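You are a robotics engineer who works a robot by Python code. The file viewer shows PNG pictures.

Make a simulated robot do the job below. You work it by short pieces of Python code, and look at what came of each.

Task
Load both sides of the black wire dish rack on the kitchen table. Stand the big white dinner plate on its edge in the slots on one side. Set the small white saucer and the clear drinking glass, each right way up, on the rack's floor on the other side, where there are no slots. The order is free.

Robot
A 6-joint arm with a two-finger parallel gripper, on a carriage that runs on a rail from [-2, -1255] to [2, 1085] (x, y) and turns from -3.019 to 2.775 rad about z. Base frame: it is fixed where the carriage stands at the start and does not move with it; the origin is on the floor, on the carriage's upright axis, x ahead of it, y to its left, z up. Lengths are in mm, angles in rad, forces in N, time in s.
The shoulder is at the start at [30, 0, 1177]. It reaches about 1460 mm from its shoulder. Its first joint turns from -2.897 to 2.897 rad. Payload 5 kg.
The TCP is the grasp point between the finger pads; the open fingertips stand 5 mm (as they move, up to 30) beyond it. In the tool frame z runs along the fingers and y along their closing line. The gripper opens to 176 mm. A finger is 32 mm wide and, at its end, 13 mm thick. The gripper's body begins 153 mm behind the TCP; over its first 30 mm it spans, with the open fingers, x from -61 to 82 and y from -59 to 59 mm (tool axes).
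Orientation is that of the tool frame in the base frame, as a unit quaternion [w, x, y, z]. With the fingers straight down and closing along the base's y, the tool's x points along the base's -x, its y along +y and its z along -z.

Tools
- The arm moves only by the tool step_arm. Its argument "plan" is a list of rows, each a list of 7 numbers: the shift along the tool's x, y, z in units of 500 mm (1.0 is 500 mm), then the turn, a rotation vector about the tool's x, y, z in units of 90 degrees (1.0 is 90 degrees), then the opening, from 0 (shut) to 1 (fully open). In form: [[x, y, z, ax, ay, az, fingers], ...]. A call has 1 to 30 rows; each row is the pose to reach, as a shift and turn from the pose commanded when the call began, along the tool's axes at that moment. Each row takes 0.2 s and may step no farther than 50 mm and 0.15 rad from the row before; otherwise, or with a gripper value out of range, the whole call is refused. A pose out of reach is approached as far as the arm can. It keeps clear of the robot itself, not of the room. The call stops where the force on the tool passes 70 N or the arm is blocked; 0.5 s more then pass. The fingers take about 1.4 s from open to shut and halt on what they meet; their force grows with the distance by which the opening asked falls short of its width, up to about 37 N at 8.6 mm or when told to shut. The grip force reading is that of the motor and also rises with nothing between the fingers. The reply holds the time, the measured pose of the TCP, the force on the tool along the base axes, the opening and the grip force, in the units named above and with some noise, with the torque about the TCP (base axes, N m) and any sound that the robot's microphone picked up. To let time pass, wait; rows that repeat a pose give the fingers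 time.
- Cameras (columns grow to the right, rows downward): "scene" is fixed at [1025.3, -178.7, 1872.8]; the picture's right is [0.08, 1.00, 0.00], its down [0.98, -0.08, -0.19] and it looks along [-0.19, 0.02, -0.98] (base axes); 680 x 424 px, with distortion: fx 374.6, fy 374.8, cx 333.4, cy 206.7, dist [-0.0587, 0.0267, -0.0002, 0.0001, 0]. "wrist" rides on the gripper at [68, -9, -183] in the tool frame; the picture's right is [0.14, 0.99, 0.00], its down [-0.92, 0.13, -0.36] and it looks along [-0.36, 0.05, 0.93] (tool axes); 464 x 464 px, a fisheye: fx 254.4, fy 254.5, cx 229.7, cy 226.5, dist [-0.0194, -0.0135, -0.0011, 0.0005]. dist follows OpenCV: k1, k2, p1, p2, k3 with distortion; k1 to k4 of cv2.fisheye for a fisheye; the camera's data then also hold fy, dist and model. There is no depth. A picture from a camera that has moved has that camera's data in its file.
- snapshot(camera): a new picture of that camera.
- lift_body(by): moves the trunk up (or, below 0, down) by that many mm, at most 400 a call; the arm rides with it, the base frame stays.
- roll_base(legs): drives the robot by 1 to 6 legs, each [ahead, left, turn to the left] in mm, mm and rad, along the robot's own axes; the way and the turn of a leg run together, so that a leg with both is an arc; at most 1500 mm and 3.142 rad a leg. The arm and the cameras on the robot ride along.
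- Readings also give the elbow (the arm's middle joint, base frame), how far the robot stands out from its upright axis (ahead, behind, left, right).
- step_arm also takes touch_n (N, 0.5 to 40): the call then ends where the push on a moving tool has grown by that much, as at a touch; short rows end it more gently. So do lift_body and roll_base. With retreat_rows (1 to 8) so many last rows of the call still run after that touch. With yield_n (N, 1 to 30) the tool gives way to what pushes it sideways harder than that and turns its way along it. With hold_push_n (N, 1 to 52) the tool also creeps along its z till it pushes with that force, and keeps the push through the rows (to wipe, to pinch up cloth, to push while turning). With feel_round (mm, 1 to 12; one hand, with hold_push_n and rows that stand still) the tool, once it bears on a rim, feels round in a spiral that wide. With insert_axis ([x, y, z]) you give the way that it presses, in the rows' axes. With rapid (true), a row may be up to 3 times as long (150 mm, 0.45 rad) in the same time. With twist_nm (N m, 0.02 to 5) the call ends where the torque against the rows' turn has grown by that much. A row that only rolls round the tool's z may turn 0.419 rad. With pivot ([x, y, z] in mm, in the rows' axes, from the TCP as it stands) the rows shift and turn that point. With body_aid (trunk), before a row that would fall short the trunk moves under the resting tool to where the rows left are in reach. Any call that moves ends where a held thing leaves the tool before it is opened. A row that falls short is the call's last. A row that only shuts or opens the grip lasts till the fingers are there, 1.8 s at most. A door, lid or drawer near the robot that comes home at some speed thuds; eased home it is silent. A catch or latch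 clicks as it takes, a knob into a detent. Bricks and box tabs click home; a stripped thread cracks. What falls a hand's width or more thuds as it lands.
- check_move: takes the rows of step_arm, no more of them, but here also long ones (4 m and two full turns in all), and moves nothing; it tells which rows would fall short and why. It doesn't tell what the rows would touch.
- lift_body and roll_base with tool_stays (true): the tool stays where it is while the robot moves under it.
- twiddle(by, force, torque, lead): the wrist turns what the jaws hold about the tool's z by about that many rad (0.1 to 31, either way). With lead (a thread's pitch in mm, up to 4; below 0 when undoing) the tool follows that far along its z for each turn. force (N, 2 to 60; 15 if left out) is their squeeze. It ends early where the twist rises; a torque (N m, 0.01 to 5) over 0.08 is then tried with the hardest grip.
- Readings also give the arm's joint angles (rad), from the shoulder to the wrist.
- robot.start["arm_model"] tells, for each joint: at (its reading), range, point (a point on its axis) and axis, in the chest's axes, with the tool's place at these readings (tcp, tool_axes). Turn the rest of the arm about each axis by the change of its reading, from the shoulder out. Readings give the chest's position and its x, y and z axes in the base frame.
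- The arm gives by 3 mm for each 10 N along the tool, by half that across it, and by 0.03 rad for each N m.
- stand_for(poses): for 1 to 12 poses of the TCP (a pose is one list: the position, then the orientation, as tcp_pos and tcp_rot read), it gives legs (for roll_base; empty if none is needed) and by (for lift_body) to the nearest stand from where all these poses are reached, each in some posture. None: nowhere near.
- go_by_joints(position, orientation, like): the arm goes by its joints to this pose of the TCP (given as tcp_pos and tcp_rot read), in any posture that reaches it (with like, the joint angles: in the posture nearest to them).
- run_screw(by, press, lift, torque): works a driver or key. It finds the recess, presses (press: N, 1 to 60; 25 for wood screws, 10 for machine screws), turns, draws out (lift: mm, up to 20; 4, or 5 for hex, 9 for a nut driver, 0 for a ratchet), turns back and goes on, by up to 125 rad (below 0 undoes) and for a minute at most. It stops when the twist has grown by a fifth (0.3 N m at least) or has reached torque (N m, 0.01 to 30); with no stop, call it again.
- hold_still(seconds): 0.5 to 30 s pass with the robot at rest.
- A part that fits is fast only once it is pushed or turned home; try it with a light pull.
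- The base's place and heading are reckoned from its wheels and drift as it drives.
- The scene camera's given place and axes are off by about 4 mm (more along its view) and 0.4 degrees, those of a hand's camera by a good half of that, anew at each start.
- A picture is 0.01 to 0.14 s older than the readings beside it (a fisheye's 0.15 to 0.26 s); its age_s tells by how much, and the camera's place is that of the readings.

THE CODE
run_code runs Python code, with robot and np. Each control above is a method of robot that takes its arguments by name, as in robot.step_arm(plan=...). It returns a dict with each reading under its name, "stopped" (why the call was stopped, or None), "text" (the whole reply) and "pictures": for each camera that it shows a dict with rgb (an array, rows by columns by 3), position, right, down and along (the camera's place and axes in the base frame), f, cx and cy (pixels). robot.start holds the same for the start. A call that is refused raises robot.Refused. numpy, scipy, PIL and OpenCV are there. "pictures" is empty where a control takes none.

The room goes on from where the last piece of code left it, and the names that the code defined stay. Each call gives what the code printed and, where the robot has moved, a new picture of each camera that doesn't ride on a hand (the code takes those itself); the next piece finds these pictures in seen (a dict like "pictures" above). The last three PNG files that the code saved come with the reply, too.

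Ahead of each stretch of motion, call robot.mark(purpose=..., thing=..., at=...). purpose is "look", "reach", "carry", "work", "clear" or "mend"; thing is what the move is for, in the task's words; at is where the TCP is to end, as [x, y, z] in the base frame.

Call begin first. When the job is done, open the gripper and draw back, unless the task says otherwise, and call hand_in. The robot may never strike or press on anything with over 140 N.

Request:
begin()

```text
The code runs in /workdir/runs/start0.
time_s: 0.0
tcp_pos: [628.8, -605.1, 1005.4]
tcp_rot: [0.0, 0.0, 1.0, 0.0]
contact_force: [1.0, 0.4, 0.2]
moment: [0.01, -0.01, -0.02]
opening: 176.0
grip_force: 0.1
joint angles: [0.792, 0.747, 0.0, 1.566, 0.0, 0.829, -0.792]
elbow: [363.1, -336.0, 1623.1]
trunk travel left (down, up): [-144.0, 206.0]
robot x, y, heading: [0.6, 0.4, 0.003]
stands out: [700.0, 247.0, 1315.0, 1485.0]
chest position: [0.0, 1.3, 1177.2]
chest axes: [[1.0, 0.0, 0.0], [0.0, 1.0, 0.0], [0.0, 0.0, 1.0]]
at 0 s; pictures: scene
```

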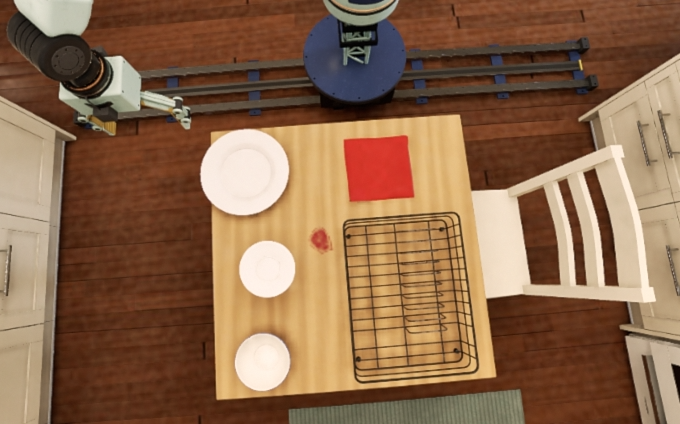

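```python
import numpy as np, cv2
from PIL import Image
s=robot.start
print(s.keys())
for k,v in s.items():
    if k not in('pictures',): print(k,v)
p=s['pictures']
for k in p: print(k,{a:(b if a!='rgb' else b.shape) for a,b in p[k].items()})
im=Image.fromarray(p['scene']['rgb'])
im.resize((2040,1272),Image.LANCZOS).save('a.png')
w=robot.snapshot(camera='wrist')
print(w.keys())
W=w['pictures']['wrist']
print({a:(b if a!='rgb' else b.shape) for a,b in W.items()})
Image.fromarray(W['rgb']).resize((928,928),Image.LANCZOS).save('b.png')
```

```text
dict_keys(['stopped', 'text', 'time_s', 'tcp_pos', 'tcp_rot', 'contact_force', 'moment', 'opening', 'grip_force', 'joint angles', 'elbow', 'trunk travel left (down, up)', 'robot x, y, heading', 'stands out', 'chest position', 'chest axes', 'pictures', 'arm_model'])
stopped None
text time_s: 0.0
tcp_pos: [628.8, -605.1, 1005.4]
tcp_rot: [0.0, 0.0, 1.0, 0.0]
contact_force: [1.0, 0.4, 0.2]
moment: [0.01, -0.01, -0.02]
opening: 176.0
grip_force: 0.1
joint angles: [0.792, 0.747, 0.0, 1.566, 0.0, 0.829, -0.792]
elbow: [363.1, -336.0, 1623.1]
trunk travel left (down, up): [-144.0, 206.0]
robot x, y, heading: [0.6, 0.4, 0.003]
stands out: [700.0, 247.0, 1315.0, 1485.0]
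chest position: [0.0, 1.3, 1177.2]
chest axes: [[1.0, 0.0, 0.0], [0.0, 1.0, 0.0], [0.0, 0.0, 1.0]]
time_s 0.0
tcp_pos [628.8, -605.1, 1005.4]
tcp_rot [0.0, 0.0, 1.0, 0.0]
contact_force [1.0, 0.4, 0.2]
moment [0.01, -0.01, -0.02]
opening 176.0
grip_force 0.1
joint angles [0.792, 0.747, 0.0, 1.566, 0.0, 0.829, -0.792]
elbow [363.1, -336.0, 1623.1]
trunk travel left (down, up) [-144.0, 206.0]
robot x, y, heading [0.6, 0.4, 0.003]
stands out [700.0, 247.0, 1315.0, 1485.0]
chest position [0.0, 1.3, 1177.2]
chest axes [[1.0, 0.0, 0.0], [0.0, 1.0, 0.0], [0.0, 0.0, 1.0]]
arm_model {'at': [0.79168, 0.747, 0.0, 1.56556, 0.0, 0.82903, -0.79168], 'range': [[-2.86234, 2.86234], [-1.46608, 2.05949], [0.0, 0.0], [0.03491, 2.56563], [-2.86234, 2.86234], [-2.00713, 2.00713], [-3.00197, 3.00197]], 'point': [[30.0, 0.0, -178.0], [30.0, 0.0, 0.0], [123.1, -94.2, 143.0], [363.4, -337.5, 446.0], [462.7, -438.1, 377.5], [628.4, -605.9, 161.4], [628.4, -605.9, 91.4]], 'axis': [[0.0, 0.0, -1.0], [0.7115, 0.7027, 0.0], [0.0, 0.0, 0.0], [0.7115, 0.7027, 0.0], [0.5181, -0.5245, -0.6756], [0.7115, 0.7027, 0.0], [-0.0001, 0.0, -1.0]], 'slides': [False, False, False, False, False, False, False], 'tcp': [628.4, -605.9, -171.6], 'tool_axes': [[-1.0, -0.0001, 0.0001], [-0.0001, 1.0, 0.0], [-0.0001, 0.0, -1.0]]}
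scene {'position': array([1025.3, -178.7, 1872.8]), 'right': array([0.0833, 0.9965, 0.    ]), 'down': array([ 0.9789, -0.0818, -0.1872]), 'along': array([-0.1865,  0.0156, -0.9823]), 'f': 374.6, 'cx': 333.4, 'cy': 206.7, 'fy': 374.8, 'dist': array([-0.0587,  0.0267, -0.0002,  0.0001,  0.    ]), 'model': 'radial', 'age_s': 0.024, 'rgb': (424, 680, 3)}
wrist {'position': array([ 561.8, -616.7, 1188.7]), 'right': array([-1.381e-01,  9.904e-01,  7.000e-04]), 'down': array([0.9233, 0.1284, 0.3618]), 'along': array([ 0.3583,  0.0506, -0.9322]), 'f': 254.4, 'cx': 229.7, 'cy': 226.5, 'fy': 254.5, 'dist': array([-0.0194, -0.0135, -0.0011,  0.0005]), 'model': 'fisheye', 'age_s': 0.173, 'rgb': (464, 464, 3)}
dict_keys(['stopped', 'text', 'taken', 'pictures'])
{'position': array([ 561.8, -616.7, 1188.7]), 'right': array([-1.381e-01,  9.904e-01,  7.000e-04]), 'down': array([0.9233, 0.1284, 0.3618]), 'along': array([ 0.3583,  0.0506, -0.9322]), 'f': 254.4, 'cx': 229.7, 'cy': 226.5, 'fy': 254.5, 'dist': array([-0.0194, -0.0135, -0.0011,  0.0005]), 'model': 'fisheye', 'age_s': 0.173, 'rgb': (464, 464, 3)}
at 0 s; pictures: b.png
```

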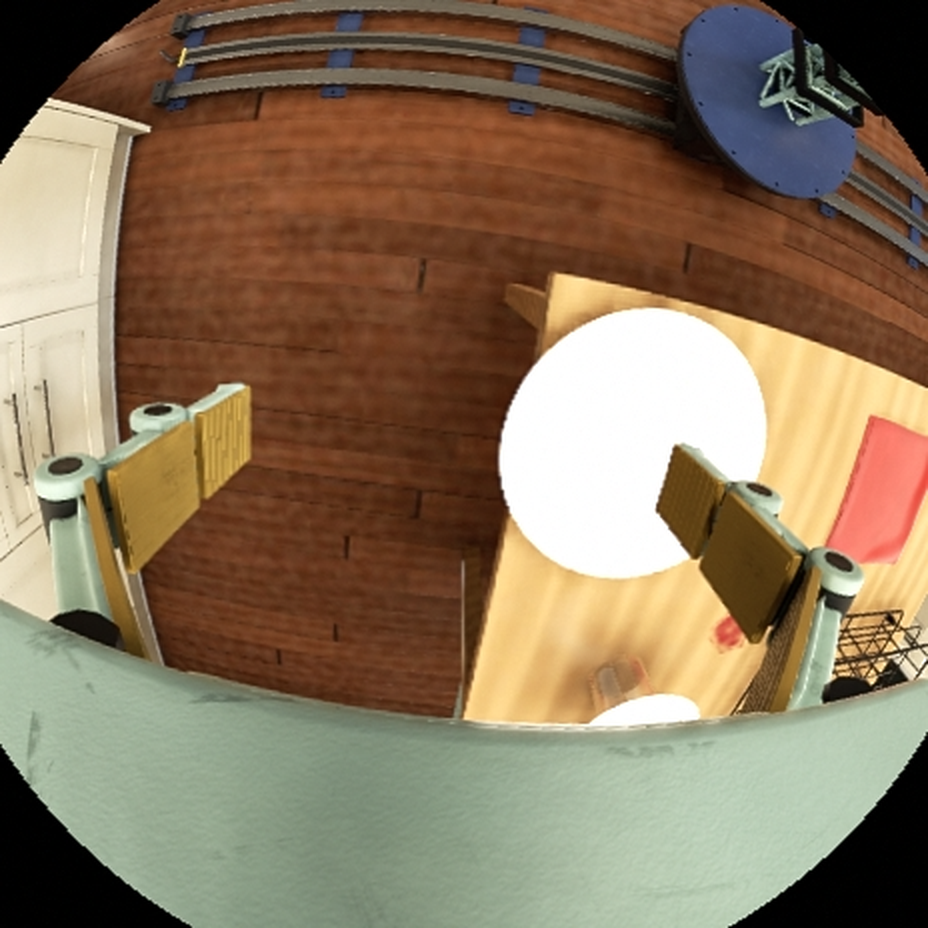

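View /workdir/runs/start0/a.png

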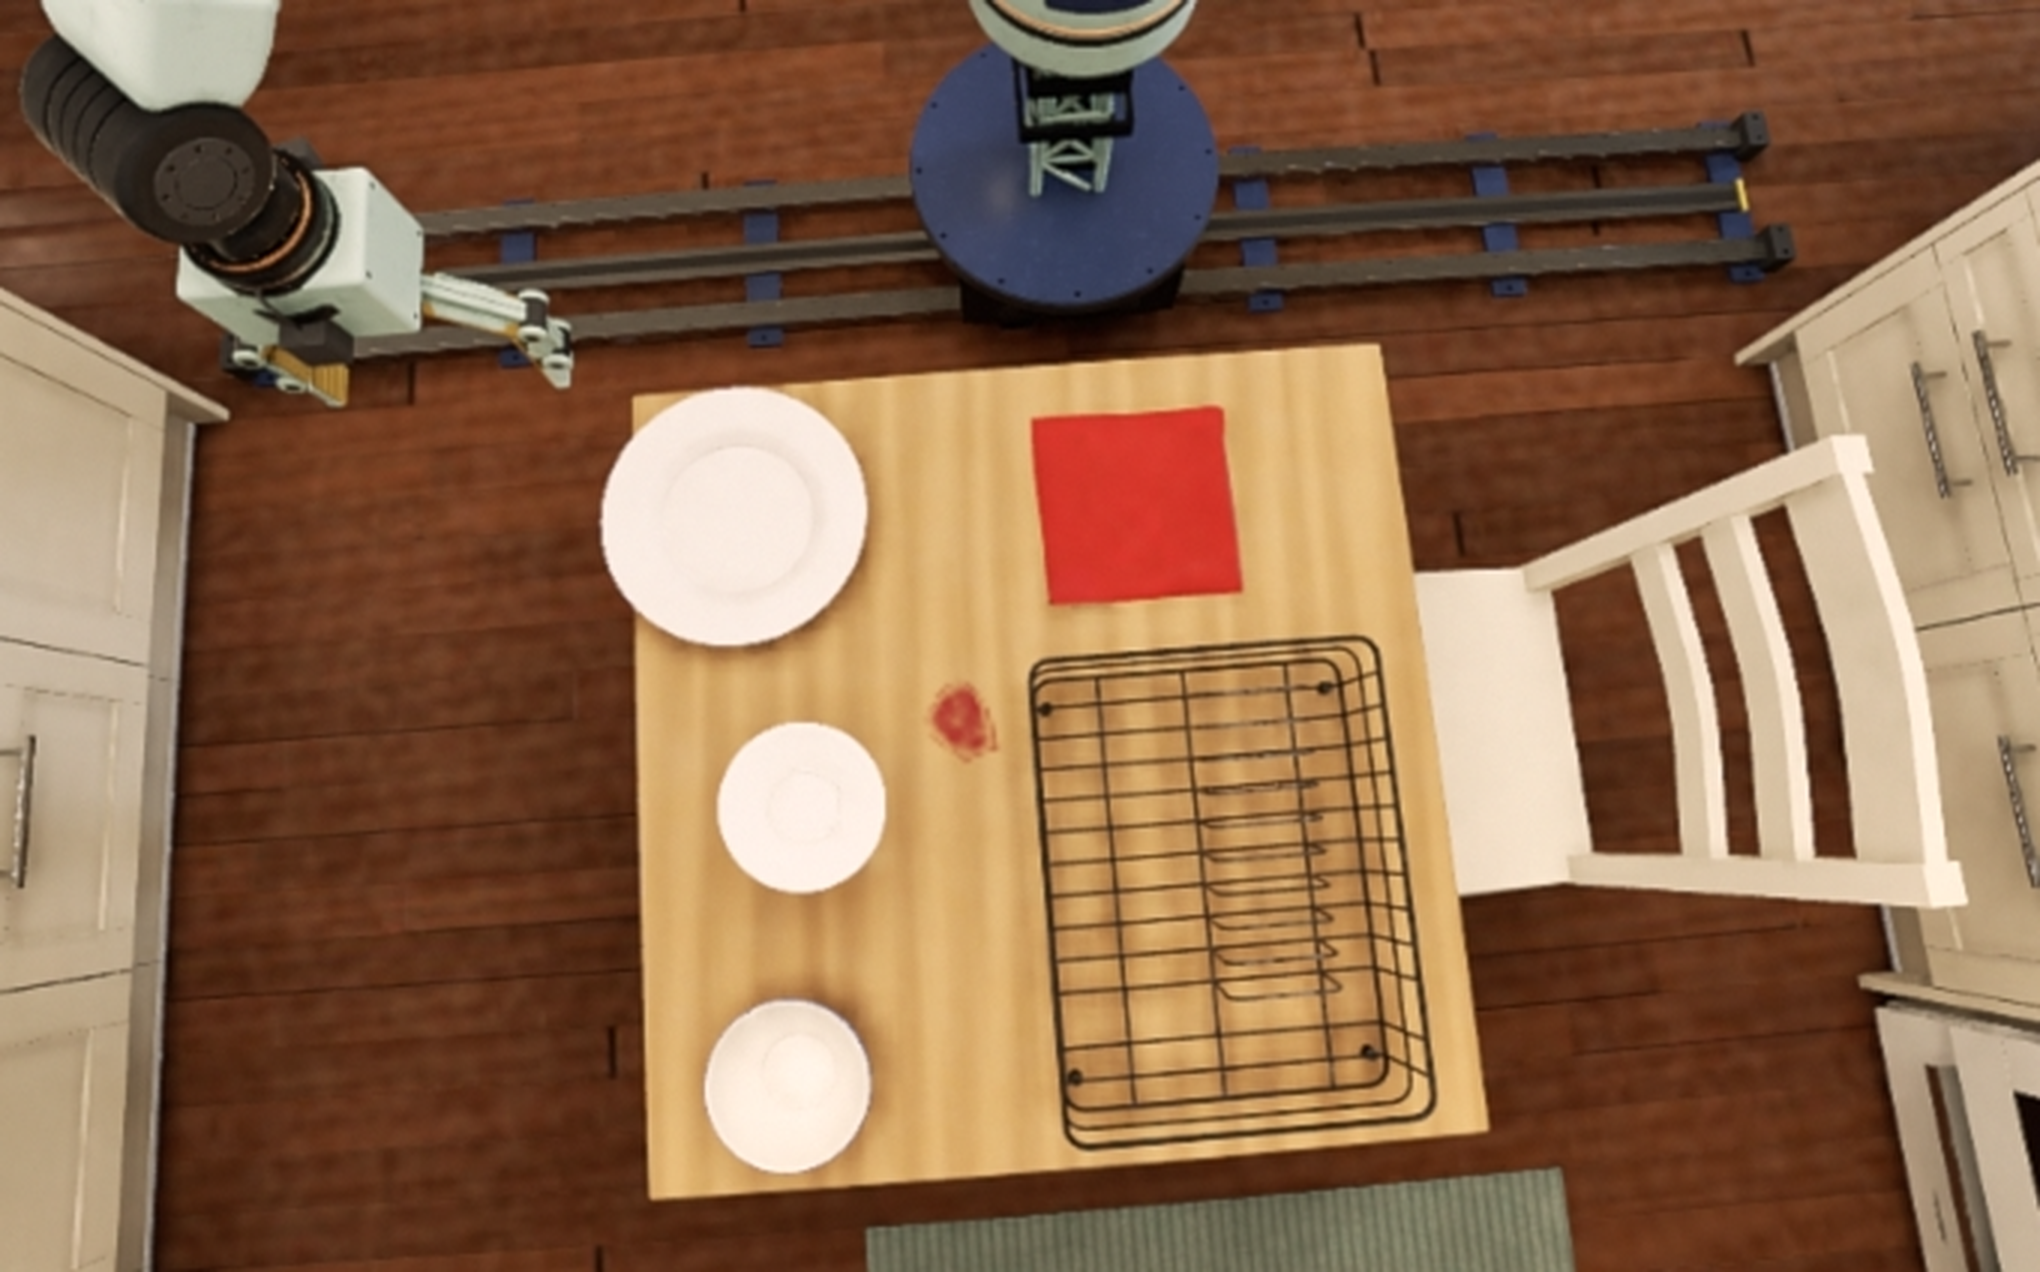

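```python
from scipy.spatial.transform import Rotation as Rot
from scipy.optimize import least_squares
def K(c): return np.array([[c['f'],0,c['cx']],[0,c['fy'],c['cy']],[0,0,1.]])
def camR(c):
    R=np.stack([c['right'],c['down'],c['along']],1); u,_,vt=np.linalg.svd(R); return u@vt
def rays(c,uv):
    uv=np.asarray(uv,float).reshape(-1,1,2)
    if c['model']=='fisheye': n=cv2.fisheye.undistortPoints(uv,K(c),np.array(c['dist'],float))
    else: n=cv2.undistortPointsIter(uv,K(c),np.array(c['dist'],float),None,None,(3,100,1e-9))
    n=n.reshape(-1,2); d=np.c_[n,np.ones(len(n))]@camR(c).T
    return d/np.linalg.norm(d,axis=1,keepdims=True)
def onz(c,uv,z):
    d=rays(c,uv); p=np.array(c['position']); t=(z-p[2])/d[:,2]
    return p+d*t[:,None]
def proj(c,P):
    P=np.asarray(P,float).reshape(-1,3); Q=(P-c['position'])@camR(c)
    if c['model']=='fisheye':
        r=np.hypot(Q[:,0],Q[:,1]); th=np.arctan2(r,Q[:,2]); k=c['dist']
        td=th*(1+k[0]*th**2+k[1]*th**4+k[2]*th**6+k[3]*th**8)
        s=td/np.maximum(r,1e-9)
        return np.c_[c['f']*Q[:,0]*s+c['cx'],c['fy']*Q[:,1]*s+c['cy']]
    return cv2.projectPoints(Q.reshape(-1,1,3),np.zeros(3),np.zeros(3),K(c),np.array(c['dist'],float))[0].reshape(-1,2)
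def tri(obs):
    A=np.zeros((3,3));b=np.zeros(3)
    for c,uv in obs:
        d=rays(c,uv)[0];M=np.eye(3)-np.outer(d,d);A+=M;b+=M@c['position']
    P=np.linalg.solve(A,b)
    return P,[np.round(proj(c,P)[0]-uv,1) for c,uv in obs]
def crop(c,x0,y0,x1,y1,sc,name,pts=None,gam=1.0,grid=True):
    im=c['rgb'] if isinstance(c,dict) else c
    im=(255*(im/255.)**gam).astype(np.uint8)
    a=np.array(Image.fromarray(im[y0:y1,x0:x1]).resize(((x1-x0)*sc,(y1-y0)*sc),Image.BICUBIC)).copy()
    if grid:
        st=10 if sc>=6 else 20
        for x in range((x0//st+1)*st,x1,st):
            X=int((x-x0+.5)*sc); cv2.line(a,(X,0),(X,8),(0,255,255),1); cv2.putText(a,str(x),(X-12,22),0,0.4,(0,255,255),1)
        for y in range((y0//st+1)*st,y1,st):
            Y=int((y-y0+.5)*sc); cv2.line(a,(0,Y),(8,Y),(0,255,255),1); cv2.putText(a,str(y),(10,Y+4),0,0.4,(0,255,255),1)
    if pts is not None:
        for u,v in pts:
            cv2.circle(a,(int((u-x0+.5)*sc),int((v-y0+.5)*sc)),1,(0,0,255),-1)
    Image.fromarray(a).save(name)
S0=s['pictures']['scene']; W0=W
ims=[robot.snapshot(camera='scene')['pictures']['scene']['rgb'].astype(float) for i in range(8)]
S0=dict(S0); S0['rgb']=np.mean(ims,0).round().astype(np.uint8)
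ims=[robot.snapshot(camera='wrist')['pictures']['wrist']['rgb'].astype(float) for i in range(8)]
W0=dict(W0); W0['rgb']=np.mean(ims,0).round().astype(np.uint8)
crop(S0,330,200,500,395,7,'a.png')
crop(W0,220,120,464,380,5,'b.png')
crop(S0,190,115,330,405,5,'c.png',gam=3)
```

```text
at 0 s; pictures: a.png, b.png, c.png
```

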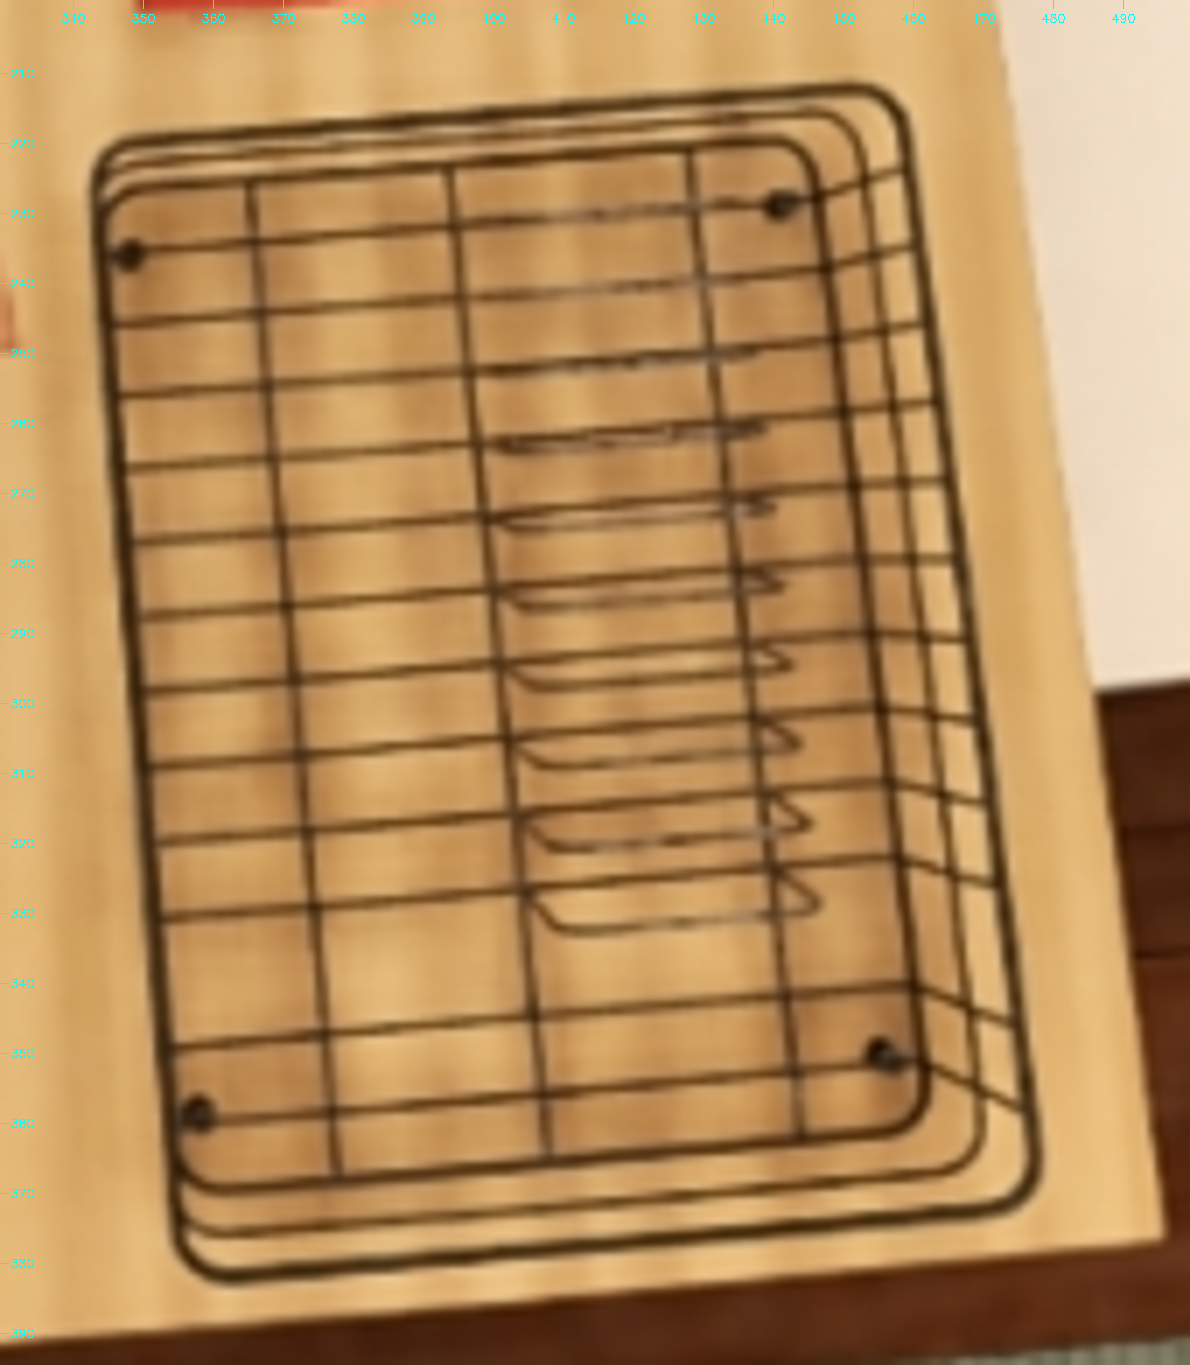

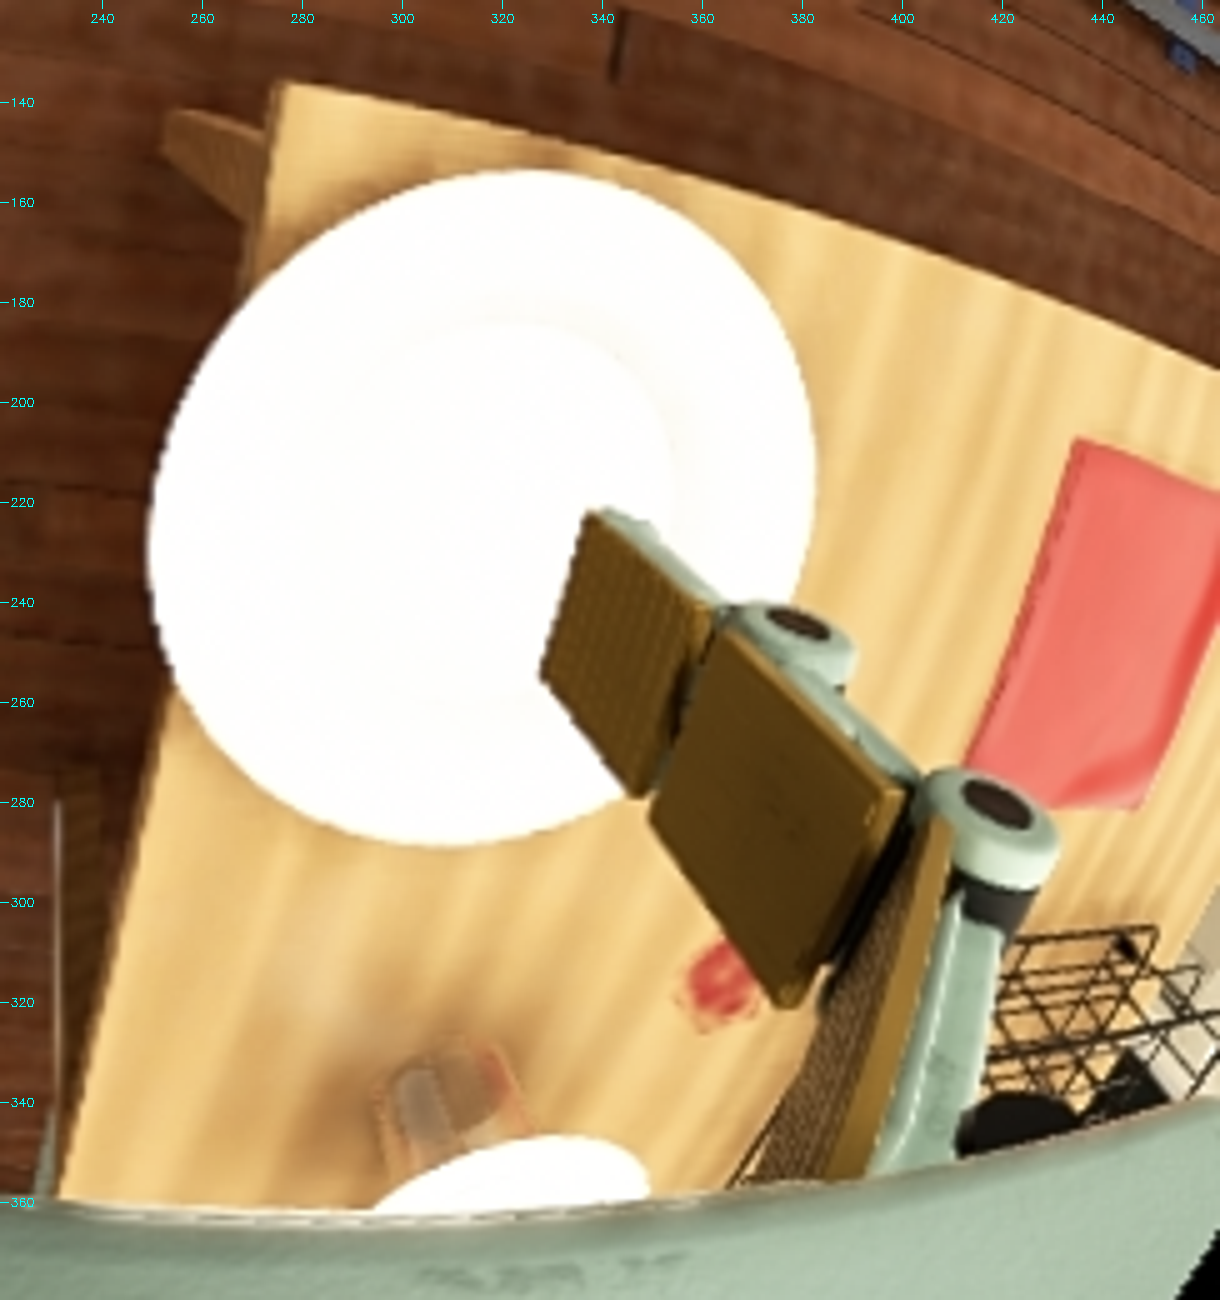

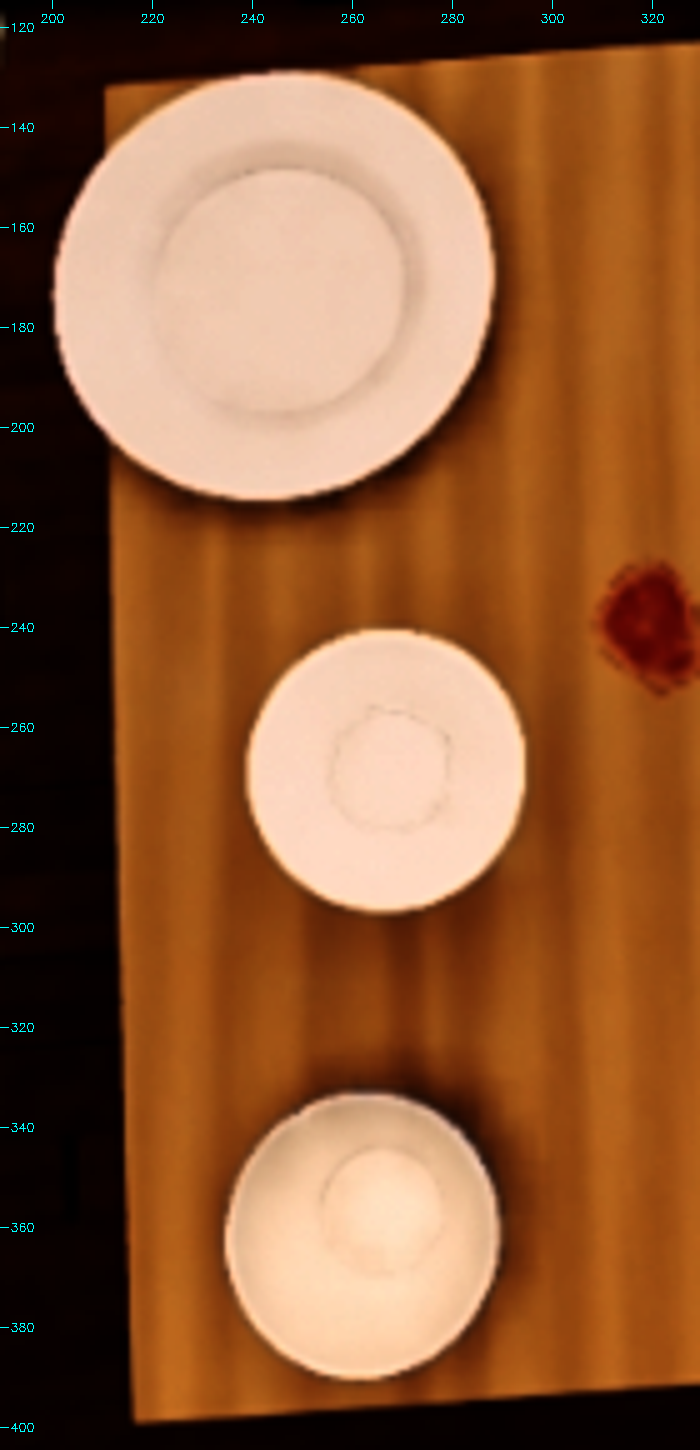

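```python
print('corner',tri([(S0,(210.6,131.6)),(W0,(276,135.7))]))
print('napkin',tri([(S0,(343.7,139.3)),(W0,(434.3,206.8))]))
print('stain',tri([(S0,(319.5,239.5)),(W0,(364,316))]))
from scipy import ndimage as ndi
def edge_pts(c,ctr,rmin,rmax,thr=None,n=120,ch=2):
    im=c['rgb'][:,:,ch].astype(float); out=[]
    for a in np.linspace(0,2*np.pi,n,endpoint=False):
        r=np.arange(rmin,rmax,0.1); u=ctr[0]+r*np.cos(a); v=ctr[1]+r*np.sin(a)
        pr=ndi.map_coordinates(im,[v,u],order=1)
        g=ndi.gaussian_filter1d(pr,6,order=1)
        idx=np.where(pr<(thr or 190))[0]
        if len(idx)==0 or idx[0]==0: continue
        i0=idx[0]; lo=max(i0-15,0); i=lo+np.argmin(g[lo:i0+25])
        out.append((u[i],v[i]))
    return np.array(out)
def fitcirc(P):
    A=np.c_[2*P[:,0],2*P[:,1],np.ones(len(P))]; x=np.linalg.lstsq(A,(P[:,:2]**2).sum(1),rcond=None)[0]
    r=np.sqrt(x[2]+x[0]**2+x[1]**2); return x[0],x[1],r,np.std(np.hypot(P[:,0]-x[0],P[:,1]-x[1])-r)
ep=edge_pts(S0,(244,171),30,55); es=edge_pts(S0,(267,268),18,36); eb=edge_pts(S0,(262,361),24,36,thr=150)
ew=edge_pts(W0,(310,215),10,90,thr=215)
ew=ew[~((ew[:,0]>322)&(ew[:,1]>218)&(ew[:,0]<378))]
for z in range(730,830,10):
    print(z,np.round(fitcirc(onz(S0,ep,z)),1),np.round(fitcirc(onz(W0,ew,z)),1))
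ews=edge_pts(W0,(325,356),2,40,thr=215); ews=ews[ews[:,1]<358]
for z in range(800,920,10):
    f=fitcirc(onz(S0,es,z)); P=onz(W0,ews,z)
    d=np.hypot(P[:,0]-f[0],P[:,1]-f[1])-f[2]
    print(z,np.round(f,1),d.mean().round(1),d.std().round(1))
```

```text
corner (array([ 547.96108981, -533.6783037 ,  761.61396277]), [array([-1.6,  2.3]), array([ 4. , -3.2])])
napkin (array([ 606.94229143, -113.66032927,  752.08245995]), [array([-0.8,  2.4]), array([ 2.1, -2. ])])
stain (array([ 915.3566487 , -216.30509392,  759.64362279]), [array([-1.8,  2.1]), array([ 2.7, -1.7])])
730 [ 6.686e+02 -4.339e+02  1.419e+02  6.000e-01] [ 7.147e+02 -4.053e+02  1.497e+02  4.000e-01]
740 [ 6.717e+02 -4.316e+02  1.407e+02  6.000e-01] [ 7.114e+02 -4.099e+02  1.465e+02  4.000e-01]
750 [ 6.748e+02 -4.294e+02  1.395e+02  6.000e-01] [ 7.081e+02 -4.145e+02  1.432e+02  4.000e-01]
760 [ 6.779e+02 -4.272e+02  1.382e+02  6.000e-01] [ 7.047e+02 -4.191e+02  1.399e+02  3.000e-01]
770 [ 6.810e+02 -4.249e+02  1.370e+02  6.000e-01] [ 7.014e+02 -4.237e+02  1.367e+02  3.000e-01]
780 [ 6.842e+02 -4.227e+02  1.357e+02  6.000e-01] [ 6.981e+02 -4.283e+02  1.334e+02  3.000e-01]
790 [ 6.873e+02 -4.205e+02  1.345e+02  6.000e-01] [ 6.947e+02 -4.329e+02  1.301e+02  3.000e-01]
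800 [ 6.904e+02 -4.182e+02  1.333e+02  6.000e-01] [ 6.914e+02 -4.376e+02  1.269e+02  3.000e-01]
810 [ 6.935e+02 -4.160e+02  1.320e+02  6.000e-01] [ 6.881e+02 -4.422e+02  1.236e+02  3.000e-01]
820 [ 6.967e+02 -4.138e+02  1.308e+02  6.000e-01] [ 6.847e+02 -4.468e+02  1.203e+02  3.000e-01]
800 [ 9.830e+02 -3.649e+02  7.980e+01  4.000e-01] -26.3 33.9
810 [ 9.834e+02 -3.631e+02  7.910e+01  4.000e-01] -36.2 33.1
820 [ 9.838e+02 -3.614e+02  7.830e+01  4.000e-01] -39.5 28.4
830 [ 9.842e+02 -3.597e+02  7.760e+01  4.000e-01] -36.3 20.7
840 [ 9.846e+02 -3.579e+02  7.680e+01  4.000e-01] -29.6 13.1
850 [ 9.850e+02 -3.562e+02  7.610e+01  4.000e-01] -20.6 6.2
860 [ 9.854e+02 -3.545e+02  7.540e+01  4.000e-01] -9.9 2.0
870 [ 9.858e+02 -3.527e+02  7.460e+01  4.000e-01] 2.1 5.2
880 [ 9.861e+02 -3.510e+02  7.390e+01  4.000e-01] 15.0 8.6
890 [ 9.865e+02 -3.493e+02  7.310e+01  4.000e-01] 28.7 10.9
900 [ 9.869e+02 -3.475e+02  7.240e+01  4.000e-01] 42.9 12.4
910 [ 9.873e+02 -3.458e+02  7.160e+01  4.000e-01] 57.6 13.3
at 0 s; pictures: none, as the robot has not moved
```

```python
tcp=np.array(s['tcp_pos'])
pts=[tcp+[dx,dy,-5] for dx in(-16,16) for dy in(-88,88)]
print(proj(S0,pts)); print(proj(W0,pts))
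crop(S0,50,40,210,150,8,'a.png',pts=proj(S0,pts))
crop(W0,0,150,464,400,3,'b.png',pts=proj(W0,pts))
pts=[[0,0,z] for z in range(0,1200,50)]+[[0,y,30] for y in range(-1300,1400,100)]
crop(S0,280,0,440,125,8,'c.png',pts=proj(S0,pts))
for z in (740,750,760):
    print(z,onz(S0,[(210.6,131.6),(459.7,114.3),(496,376.3),(216.3,399)],z).round(1))
    print(onz(W0,[(276,135.7),(231.5,358),(463,193)],z).round(1))
```

```text
[[116.33537983 127.88090989]
 [185.2040403  121.75770931]
 [115.89458567 139.86038606]
 [185.21603498 133.74210565]]
[[126.28853914 187.96465817]
 [338.87710795 216.64800645]
 [126.07150207 224.94215612]
 [328.89287509 250.77500352]]
740 [[ 531.4 -535.2  740. ]
 [ 538.9  275.4  740. ]
 [1345.7  265.4  740. ]
 [1338.6 -540.1  740. ]]
[[ 554.2 -535.6  740. ]
 [1110.  -535.1  740. ]
 [ 552.9   13.1  740. ]]
750 [[ 535.8 -532.1  750. ]
 [ 543.2  271.4  750. ]
 [1342.9  261.5  750. ]
 [1335.8 -536.9  750. ]]
[[ 5.5440e+02 -5.3740e+02  7.5000e+02]
 [ 1.0978e+03 -5.3690e+02  7.5000e+02]
 [ 5.5310e+02 -1.0000e+00  7.5000e+02]]
760 [[ 540.1 -528.9  760. ]
 [ 547.5  267.4  760. ]
 [1340.   257.6  760. ]
 [1333.1 -533.7  760. ]]
[[ 554.6 -539.2  760. ]
 [1085.5 -538.7  760. ]
 [ 553.3  -15.   760. ]]
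at 0 s; pictures: a.png, b.png, c.png
```

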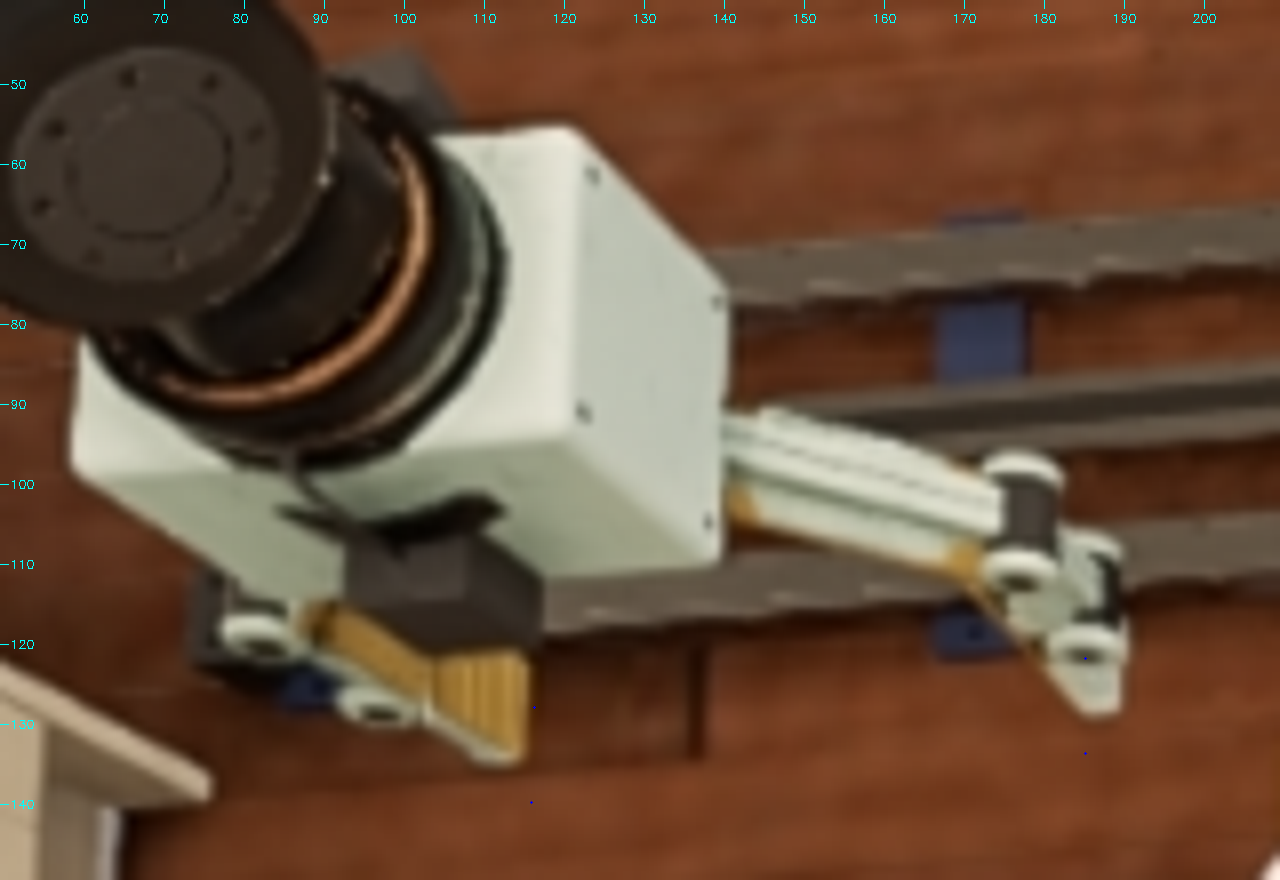

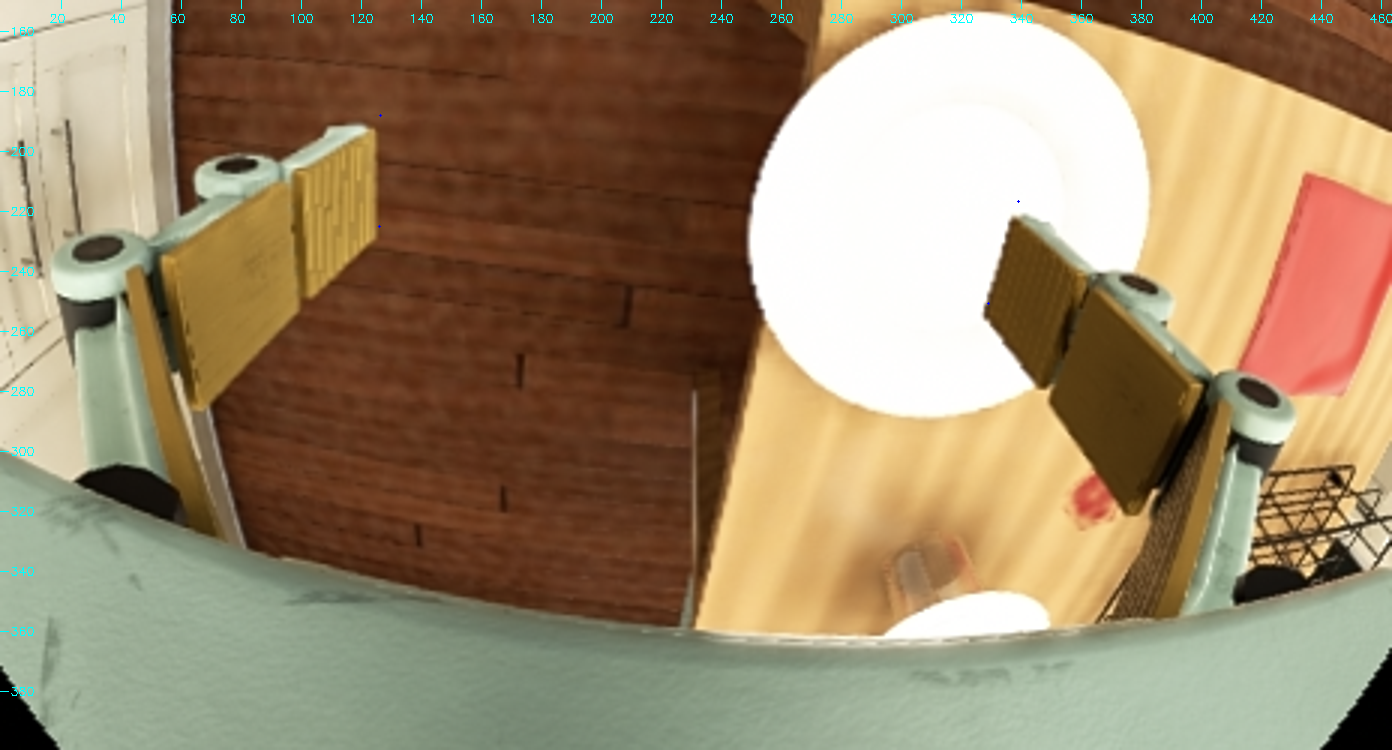

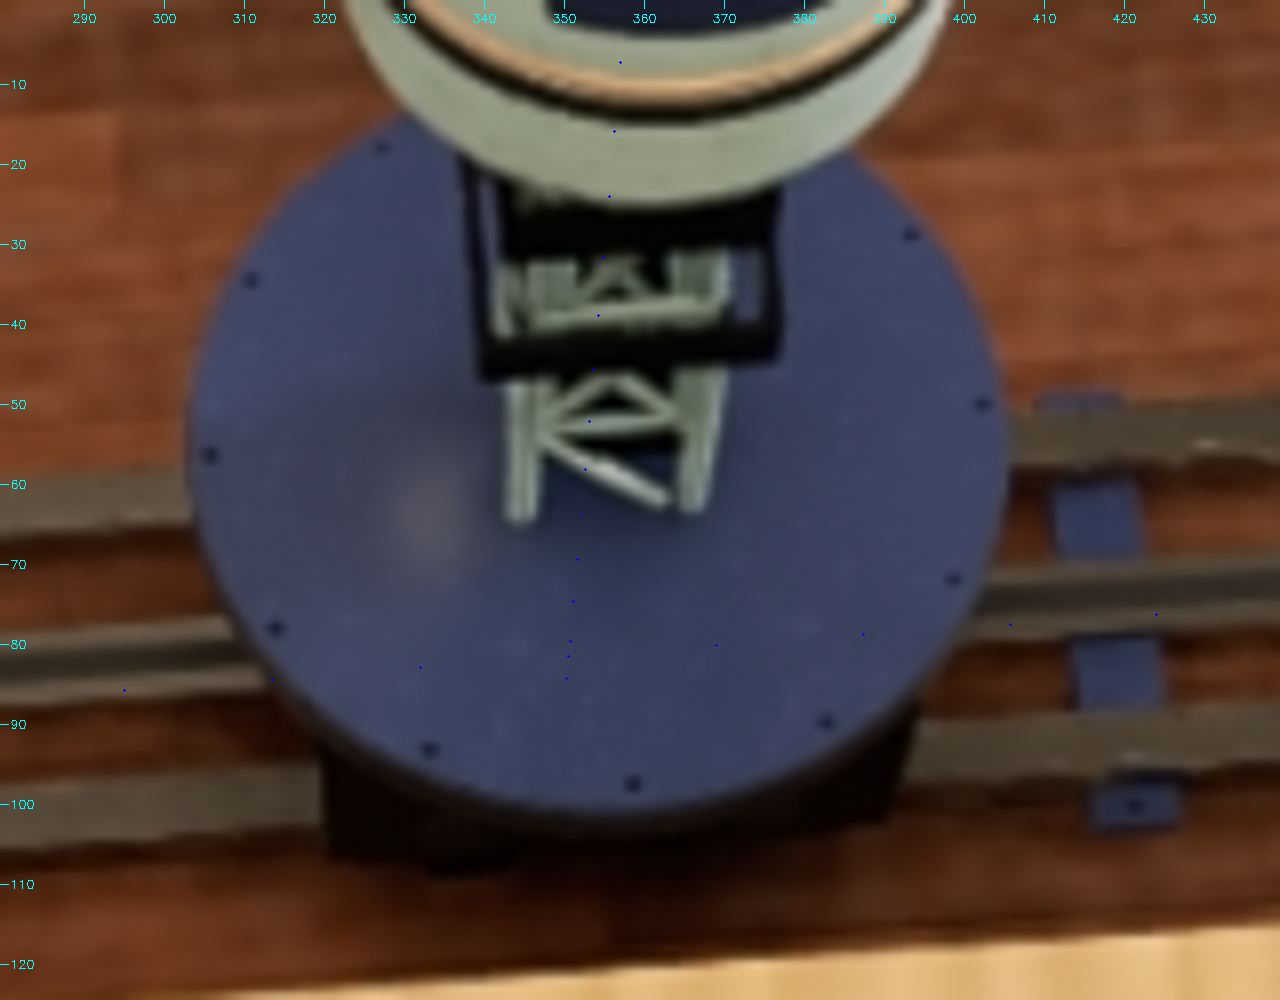

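```python
def Q2R(q): return Rot.from_quat([q[1],q[2],q[3],q[0]]).as_matrix()
def R2Q(R):
    q=Rot.from_matrix(R).as_quat(); return [q[3],q[0],q[1],q[2]]
def adj(c,d):
    R=camR(c); c2=dict(c); c2['position']=np.array(c['position'])+R@d[:3]
    R2=R@Rot.from_rotvec(np.radians(d[3:6])).as_matrix()
    c2['right'],c2['down'],c2['along']=R2.T; return c2
def circ_res(c,uv,cx,cy,z,r):
    P=onz(c,uv,z); d=P[:,:2]-[cx,cy]; d/=np.linalg.norm(d,axis=1,keepdims=True)
    Pc=np.c_[[cx,cy]+r*d,np.full(len(P),z)]; T=np.c_[-d[:,1],d[:,0],np.zeros(len(P))]
    a=proj(c,Pc); t=proj(c,Pc+T)-a; t/=np.linalg.norm(t,axis=1,keepdims=True)
    e=uv-a; return e[:,0]*t[:,1]-e[:,1]*t[:,0]
def px(X,Y,x0,y0,sc): return (x0+X/sc-.5,y0+Y/sc-.5)
bolts=np.array([px(X,Y,280,0,8) for X,Y in [(382,147),(251,279),(210,455),(276,628),(430,749),(633,784),(826,722),(953,580),(983,404),(911,234)]])
tipsW=np.array([(124.3,192.3),(337,221.5),(125,228.5),(327.3,254.5)])
tipsS=np.array([(114.8,121.5),(114.5,134.3),(184.6,128.7)])
cornS=np.array([(210.6,131.6),(459.7,114.3),(496,376.3),(216.3,399)])
def res0(x):
    S=adj(S0,x[:6]);Wc=adj(W0,x[6:12]); zt=x[12]
    r=[x[:3]/[4,4,6],x[3:6]/.4,x[6:9]/[2.3,2.3,3],x[9:12]/.23]
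    pts=np.array([tcp+[dx,dy,-5] for dx in(-16,16) for dy in(-88,88)])
    r.append((proj(Wc,pts)-tipsW).ravel()/1.)
    r.append((proj(S,pts[[0,2,3]])-tipsS).ravel()/1.)
    r.append(circ_res(S,bolts,0,0,x[13],x[14])/.7)
    r.append(circ_res(S,ep,*x[15:19])/2); r.append(circ_res(Wc,ew,*x[15:19])/2)
    C=onz(S,cornS,zt); r.append((proj(Wc,C[0])[0]-(276,135.7))/1)
    N=onz(S,[(343.7,139.3)],zt+2); r.append((proj(Wc,N)[0]-(434.3,206.8))/1)
    E=onz(Wc,[(231.5,358),(463,193)],zt)
    for e,(a,b) in zip(E,[(C[0],C[3]),(C[0],C[1])]):
        t=(b-a)/np.linalg.norm(b-a); r.append([np.cross(t,e-a)[2]/2])
    r.append((C[0]+C[2]-C[1]-C[3])[:2]/2.5)
    return np.concatenate(r)
x0=np.r_[np.zeros(12),750,250,230,697,-423,775,136]
f=least_squares(res0,x0); X=f.x; sd=np.sqrt(np.diag(np.linalg.inv(f.jac.T@f.jac)))
np.set_printoptions(suppress=True,precision=2,linewidth=160)
print(X,sd,f.cost,sep='\n')
dS=X[:6];dW=X[6:12]; S=adj(S0,dS);Wc=adj(W0,dW)
print(onz(S,cornS,X[12]))
for z in range(850,880,5):
    ff=fitcirc(onz(S,es,z)); P=onz(Wc,ews,z)
    d=np.hypot(P[:,0]-ff[0],P[:,1]-ff[1])-ff[2]
    print(z,np.round(ff,1),d.mean().round(1),d.std().round(1))
print('bowl',fitcirc(onz(S,eb,820)))
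rk=lambda L:[px(a,b,330,200,7) for a,b in L]
print('long wire 1',onz(S,rk([(249,182),(255,243),(261,313),(267,385),(273,457),(280,530),(287,605),(294,680),(301,755),(308,831),(315,908),(326,1034),(333,1112),(339,1180)]),765))
print('long wire 2',onz(S,rk([(449,165),(455,228),(526,891),(550,1162)]),765))
print('long wire 3',onz(S,rk([(688,148),(775,868),(803,1138)]),765))
print('floor edge',onz(S,rk([(108,325),(828,268),(172,1048),(915,985)]),765))
print('top',onz(S,rk([(100,260),(908,168),(165,1048),(1030,1110),(500,112),(600,1250)]),865))
print('glass base',onz(Wc,[(294,340),(298,333),(310,326.5),(319,328)],750))
```

```text
[   0.85    1.31    5.3    -0.48   -0.04   -0.48    1.43   -2.98   -0.35    0.11    0.02   -0.02  742.65  260.34  230.97  696.2  -424.3   772.5   135.46]
[3.15 2.81 3.28 0.15 0.12 0.16 0.91 0.81 0.96 0.2  0.19 0.15 2.98 6.32 1.18 1.11 1.07 2.35 0.62]
5.752597965803113
[[ 549.48 -534.32  742.65]
 [ 550.06  267.7   742.65]
 [1350.24  267.17  742.65]
 [1349.86 -534.54  742.65]]
850 [ 995.6 -354.4   75.7    0.4] -6.5 2.9
855 [ 995.7 -353.5   75.3    0.4] -1.0 0.6
860 [ 995.9 -352.7   74.9    0.4] 4.8 2.1
865 [ 996.  -351.8   74.5    0.4] 10.8 4.1
870 [ 996.2 -350.9   74.2    0.4] 17.0 5.9
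875 [ 996.3 -350.1   73.8    0.4] 23.5 7.4
bowl (np.float64(1239.8859988338388), np.float64(-384.23983034115895), np.float64(73.9909316169624), np.float64(0.3796838511314018))
long wire 1 [[ 889.25  -72.41  765.  ]
 [ 915.26  -72.2   765.  ]
 [ 944.84  -72.32  765.  ]
 [ 975.    -72.52  765.  ]
 [1004.91  -72.7   765.  ]
 [1035.    -72.5   765.  ]
 [1065.67  -72.36  765.  ]
 [1096.09  -72.22  765.  ]
 [1126.28  -72.08  765.  ]
 [1156.64  -71.96  765.  ]
 [1187.17  -71.88  765.  ]
 [1236.64  -71.91  765.  ]
 [1266.98  -71.84  765.  ]
 [1293.27  -71.82  765.  ]]
long wire 2 [[ 888.43   13.04  765.  ]
 [ 915.35   12.82  765.  ]
 [1187.37   14.45  765.  ]
 [1293.28   13.34  765.  ]]
long wire 3 [[ 888.92  115.71  765.  ]
 [1186.75  117.16  765.  ]
 [1292.72  116.25  765.  ]]
floor edge [[ 945.   -136.84  765.  ]
 [ 944.43  169.22  765.  ]
 [1237.2  -134.31  765.  ]
 [1237.48  168.95  765.  ]]
top [[ 927.31 -141.63  865.  ]
 [ 915.66  173.96  865.  ]
 [1217.81 -140.82  865.  ]
 [1266.03  174.57  865.  ]
 [ 881.77   17.63  865.  ]
 [1301.06   11.04  865.  ]]
glass base [[1007.32 -388.82  750.  ]
 [ 981.45 -386.08  750.  ]
 [ 958.1  -361.38  750.  ]
 [ 963.03 -334.64  750.  ]]
at 0 s; pictures: none, as the robot has not moved
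```

```python
from scipy.spatial.transform import Slerp
st={'p':np.array(s['tcp_pos'],float),'R':Q2R(s['tcp_rot']),'o':176.}
def rows_from(poses):
    out=[]
    for p,R,o in poses:
        out.append([float(v) for v in np.r_[st['R'].T@(p-st['p'])/500,Rot.from_matrix(st['R'].T@R).as_rotvec()/(np.pi/2),np.clip(o/176,0,1)]])
    return out
def path(wps,v=44,w=0.13,acc=0.3,blend=40,vend=None):
    """wps: list of (p,R,o) (None = keep); rounded corners, eased ends"""
    P=[st['p']];Rs=[st['R']];O=[st['o']]
    for p,R,o in wps:
        P.append(P[-1] if p is None else np.array(p,float));Rs.append(Rs[-1] if R is None else R);O.append(O[-1] if o is None else o)
    L=[max(np.linalg.norm(P[i+1]-P[i])/v,Rot.from_matrix(Rs[i].T@Rs[i+1]).magnitude()/w,1e-3) for i in range(len(P)-1)]
    T=np.r_[0,np.cumsum(L)]; sl=Slerp(T,Rot.from_matrix(Rs)); P=np.array(P)
    def at(t):
        h=min(blend/v,t,T[-1]-t); ts=np.clip(t+np.linspace(-h,h,15),0,T[-1])
        p=np.array([np.interp(ts,T,P[:,k]).mean() for k in range(3)])
        return p,sl(ts).mean().as_matrix(),np.interp(t,T,O)
    n=1
    while True:
        i=np.arange(n); sp=np.minimum(1,np.minimum((i+1)*acc,(n-i)*acc))
        if sp.sum()>=T[-1]: break
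        n+=1
    ts=np.cumsum(sp)*T[-1]/sp.sum()
    return [at(min(t,T[-1])) for t in ts]
def show(r):
    print({k:r.get(k) for k in('stopped','time_s','tcp_pos','tcp_rot','contact_force','moment','opening','grip_force','joint angles')})
    known=('time_s','tcp_','contact_force','moment','opening','grip_force','joint angles','elbow','trunk travel','robot x','stands out','chest')
    for l in r['text'].split('\n'):
        if not l.startswith(known): print('  >',l)
def run(poses,**kw):
    global last
    for i in range(0,len(poses),30):
        ch=poses[i:i+30]
        r=robot.step_arm(plan=rows_from(ch),**kw); last=r; show(r)
        if r['stopped']:
            st.update(p=np.array(r['tcp_pos'],float),R=Q2R(r['tcp_rot']),o=ch[-1][2]); return r
        st.update(p=ch[-1][0],R=ch[-1][1],o=ch[-1][2])
    return r
def chk(poses):
    if len(poses)>30: poses=[poses[int(round(i))] for i in np.linspace(0,len(poses)-1,30)]
    print(robot.check_move(plan=rows_from(poses))['text'])
def snap(cam,n=6):
    cs=[robot.snapshot(camera=cam)['pictures'][cam] for i in range(n)]
    c=dict(cs[-1]); c['rgb']=np.mean([k['rgb'].astype(float) for k in cs],0).round().astype(np.uint8); return c
Rz=lambda d:Rot.from_euler('z',d,degrees=True).as_matrix()
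Rx=lambda d:Rot.from_euler('x',d,degrees=True).as_matrix()
Ry=lambda d:Rot.from_euler('y',d,degrees=True).as_matrix()
R0=np.diag([-1.,1,-1]); RD=Rz(90)@R0
ps=path([([996,-353,995],RD,168)])
print(len(ps)); chk(ps)
```

```text
15
every row is in reach
at 0 s; pictures: scene
```

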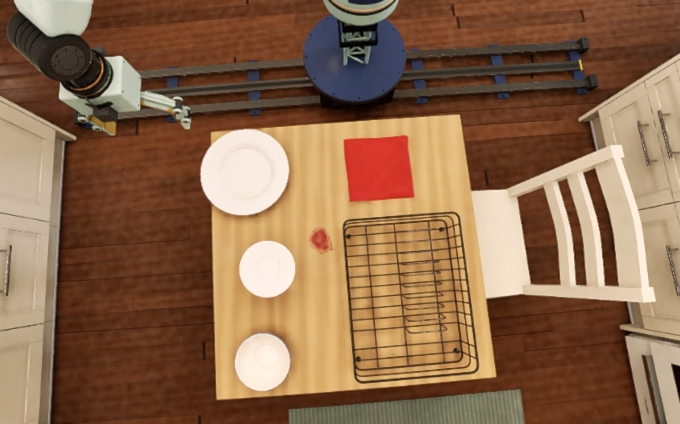

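```python
robot.mark(purpose='reach',thing='small white saucer',at=[996,-353,860])
r1=run(ps)
W1=snap('wrist'); S1=snap('scene')
ang=np.linspace(0,2*np.pi,60,endpoint=False)
circ=lambda cx,cy,z,r:np.c_[cx+r*np.cos(ang),cy+r*np.sin(ang),np.full(60,z)]
crop(W1,0,0,464,400,3,'a.png',pts=proj(adj(W1,dW),circ(995.8,-353.3,856,75.2)))
```

```text
{'stopped': None, 'time_s': 3.5, 'tcp_pos': [994.7, -354.6, 995.4], 'tcp_rot': [-0.003, -0.706, 0.708, 0.0], 'contact_force': [-0.3, -0.4, 0.0], 'moment': [0.02, -0.02, 0.0], 'opening': 168.6, 'grip_force': 0.0, 'joint angles': [0.351, 1.026, 0.0, 0.956, -0.007, 1.161, -1.915]}
  > joints allow a turn about the tool's z of: [4.887, -1.047]
at 4 s; pictures: scene, a.png
```

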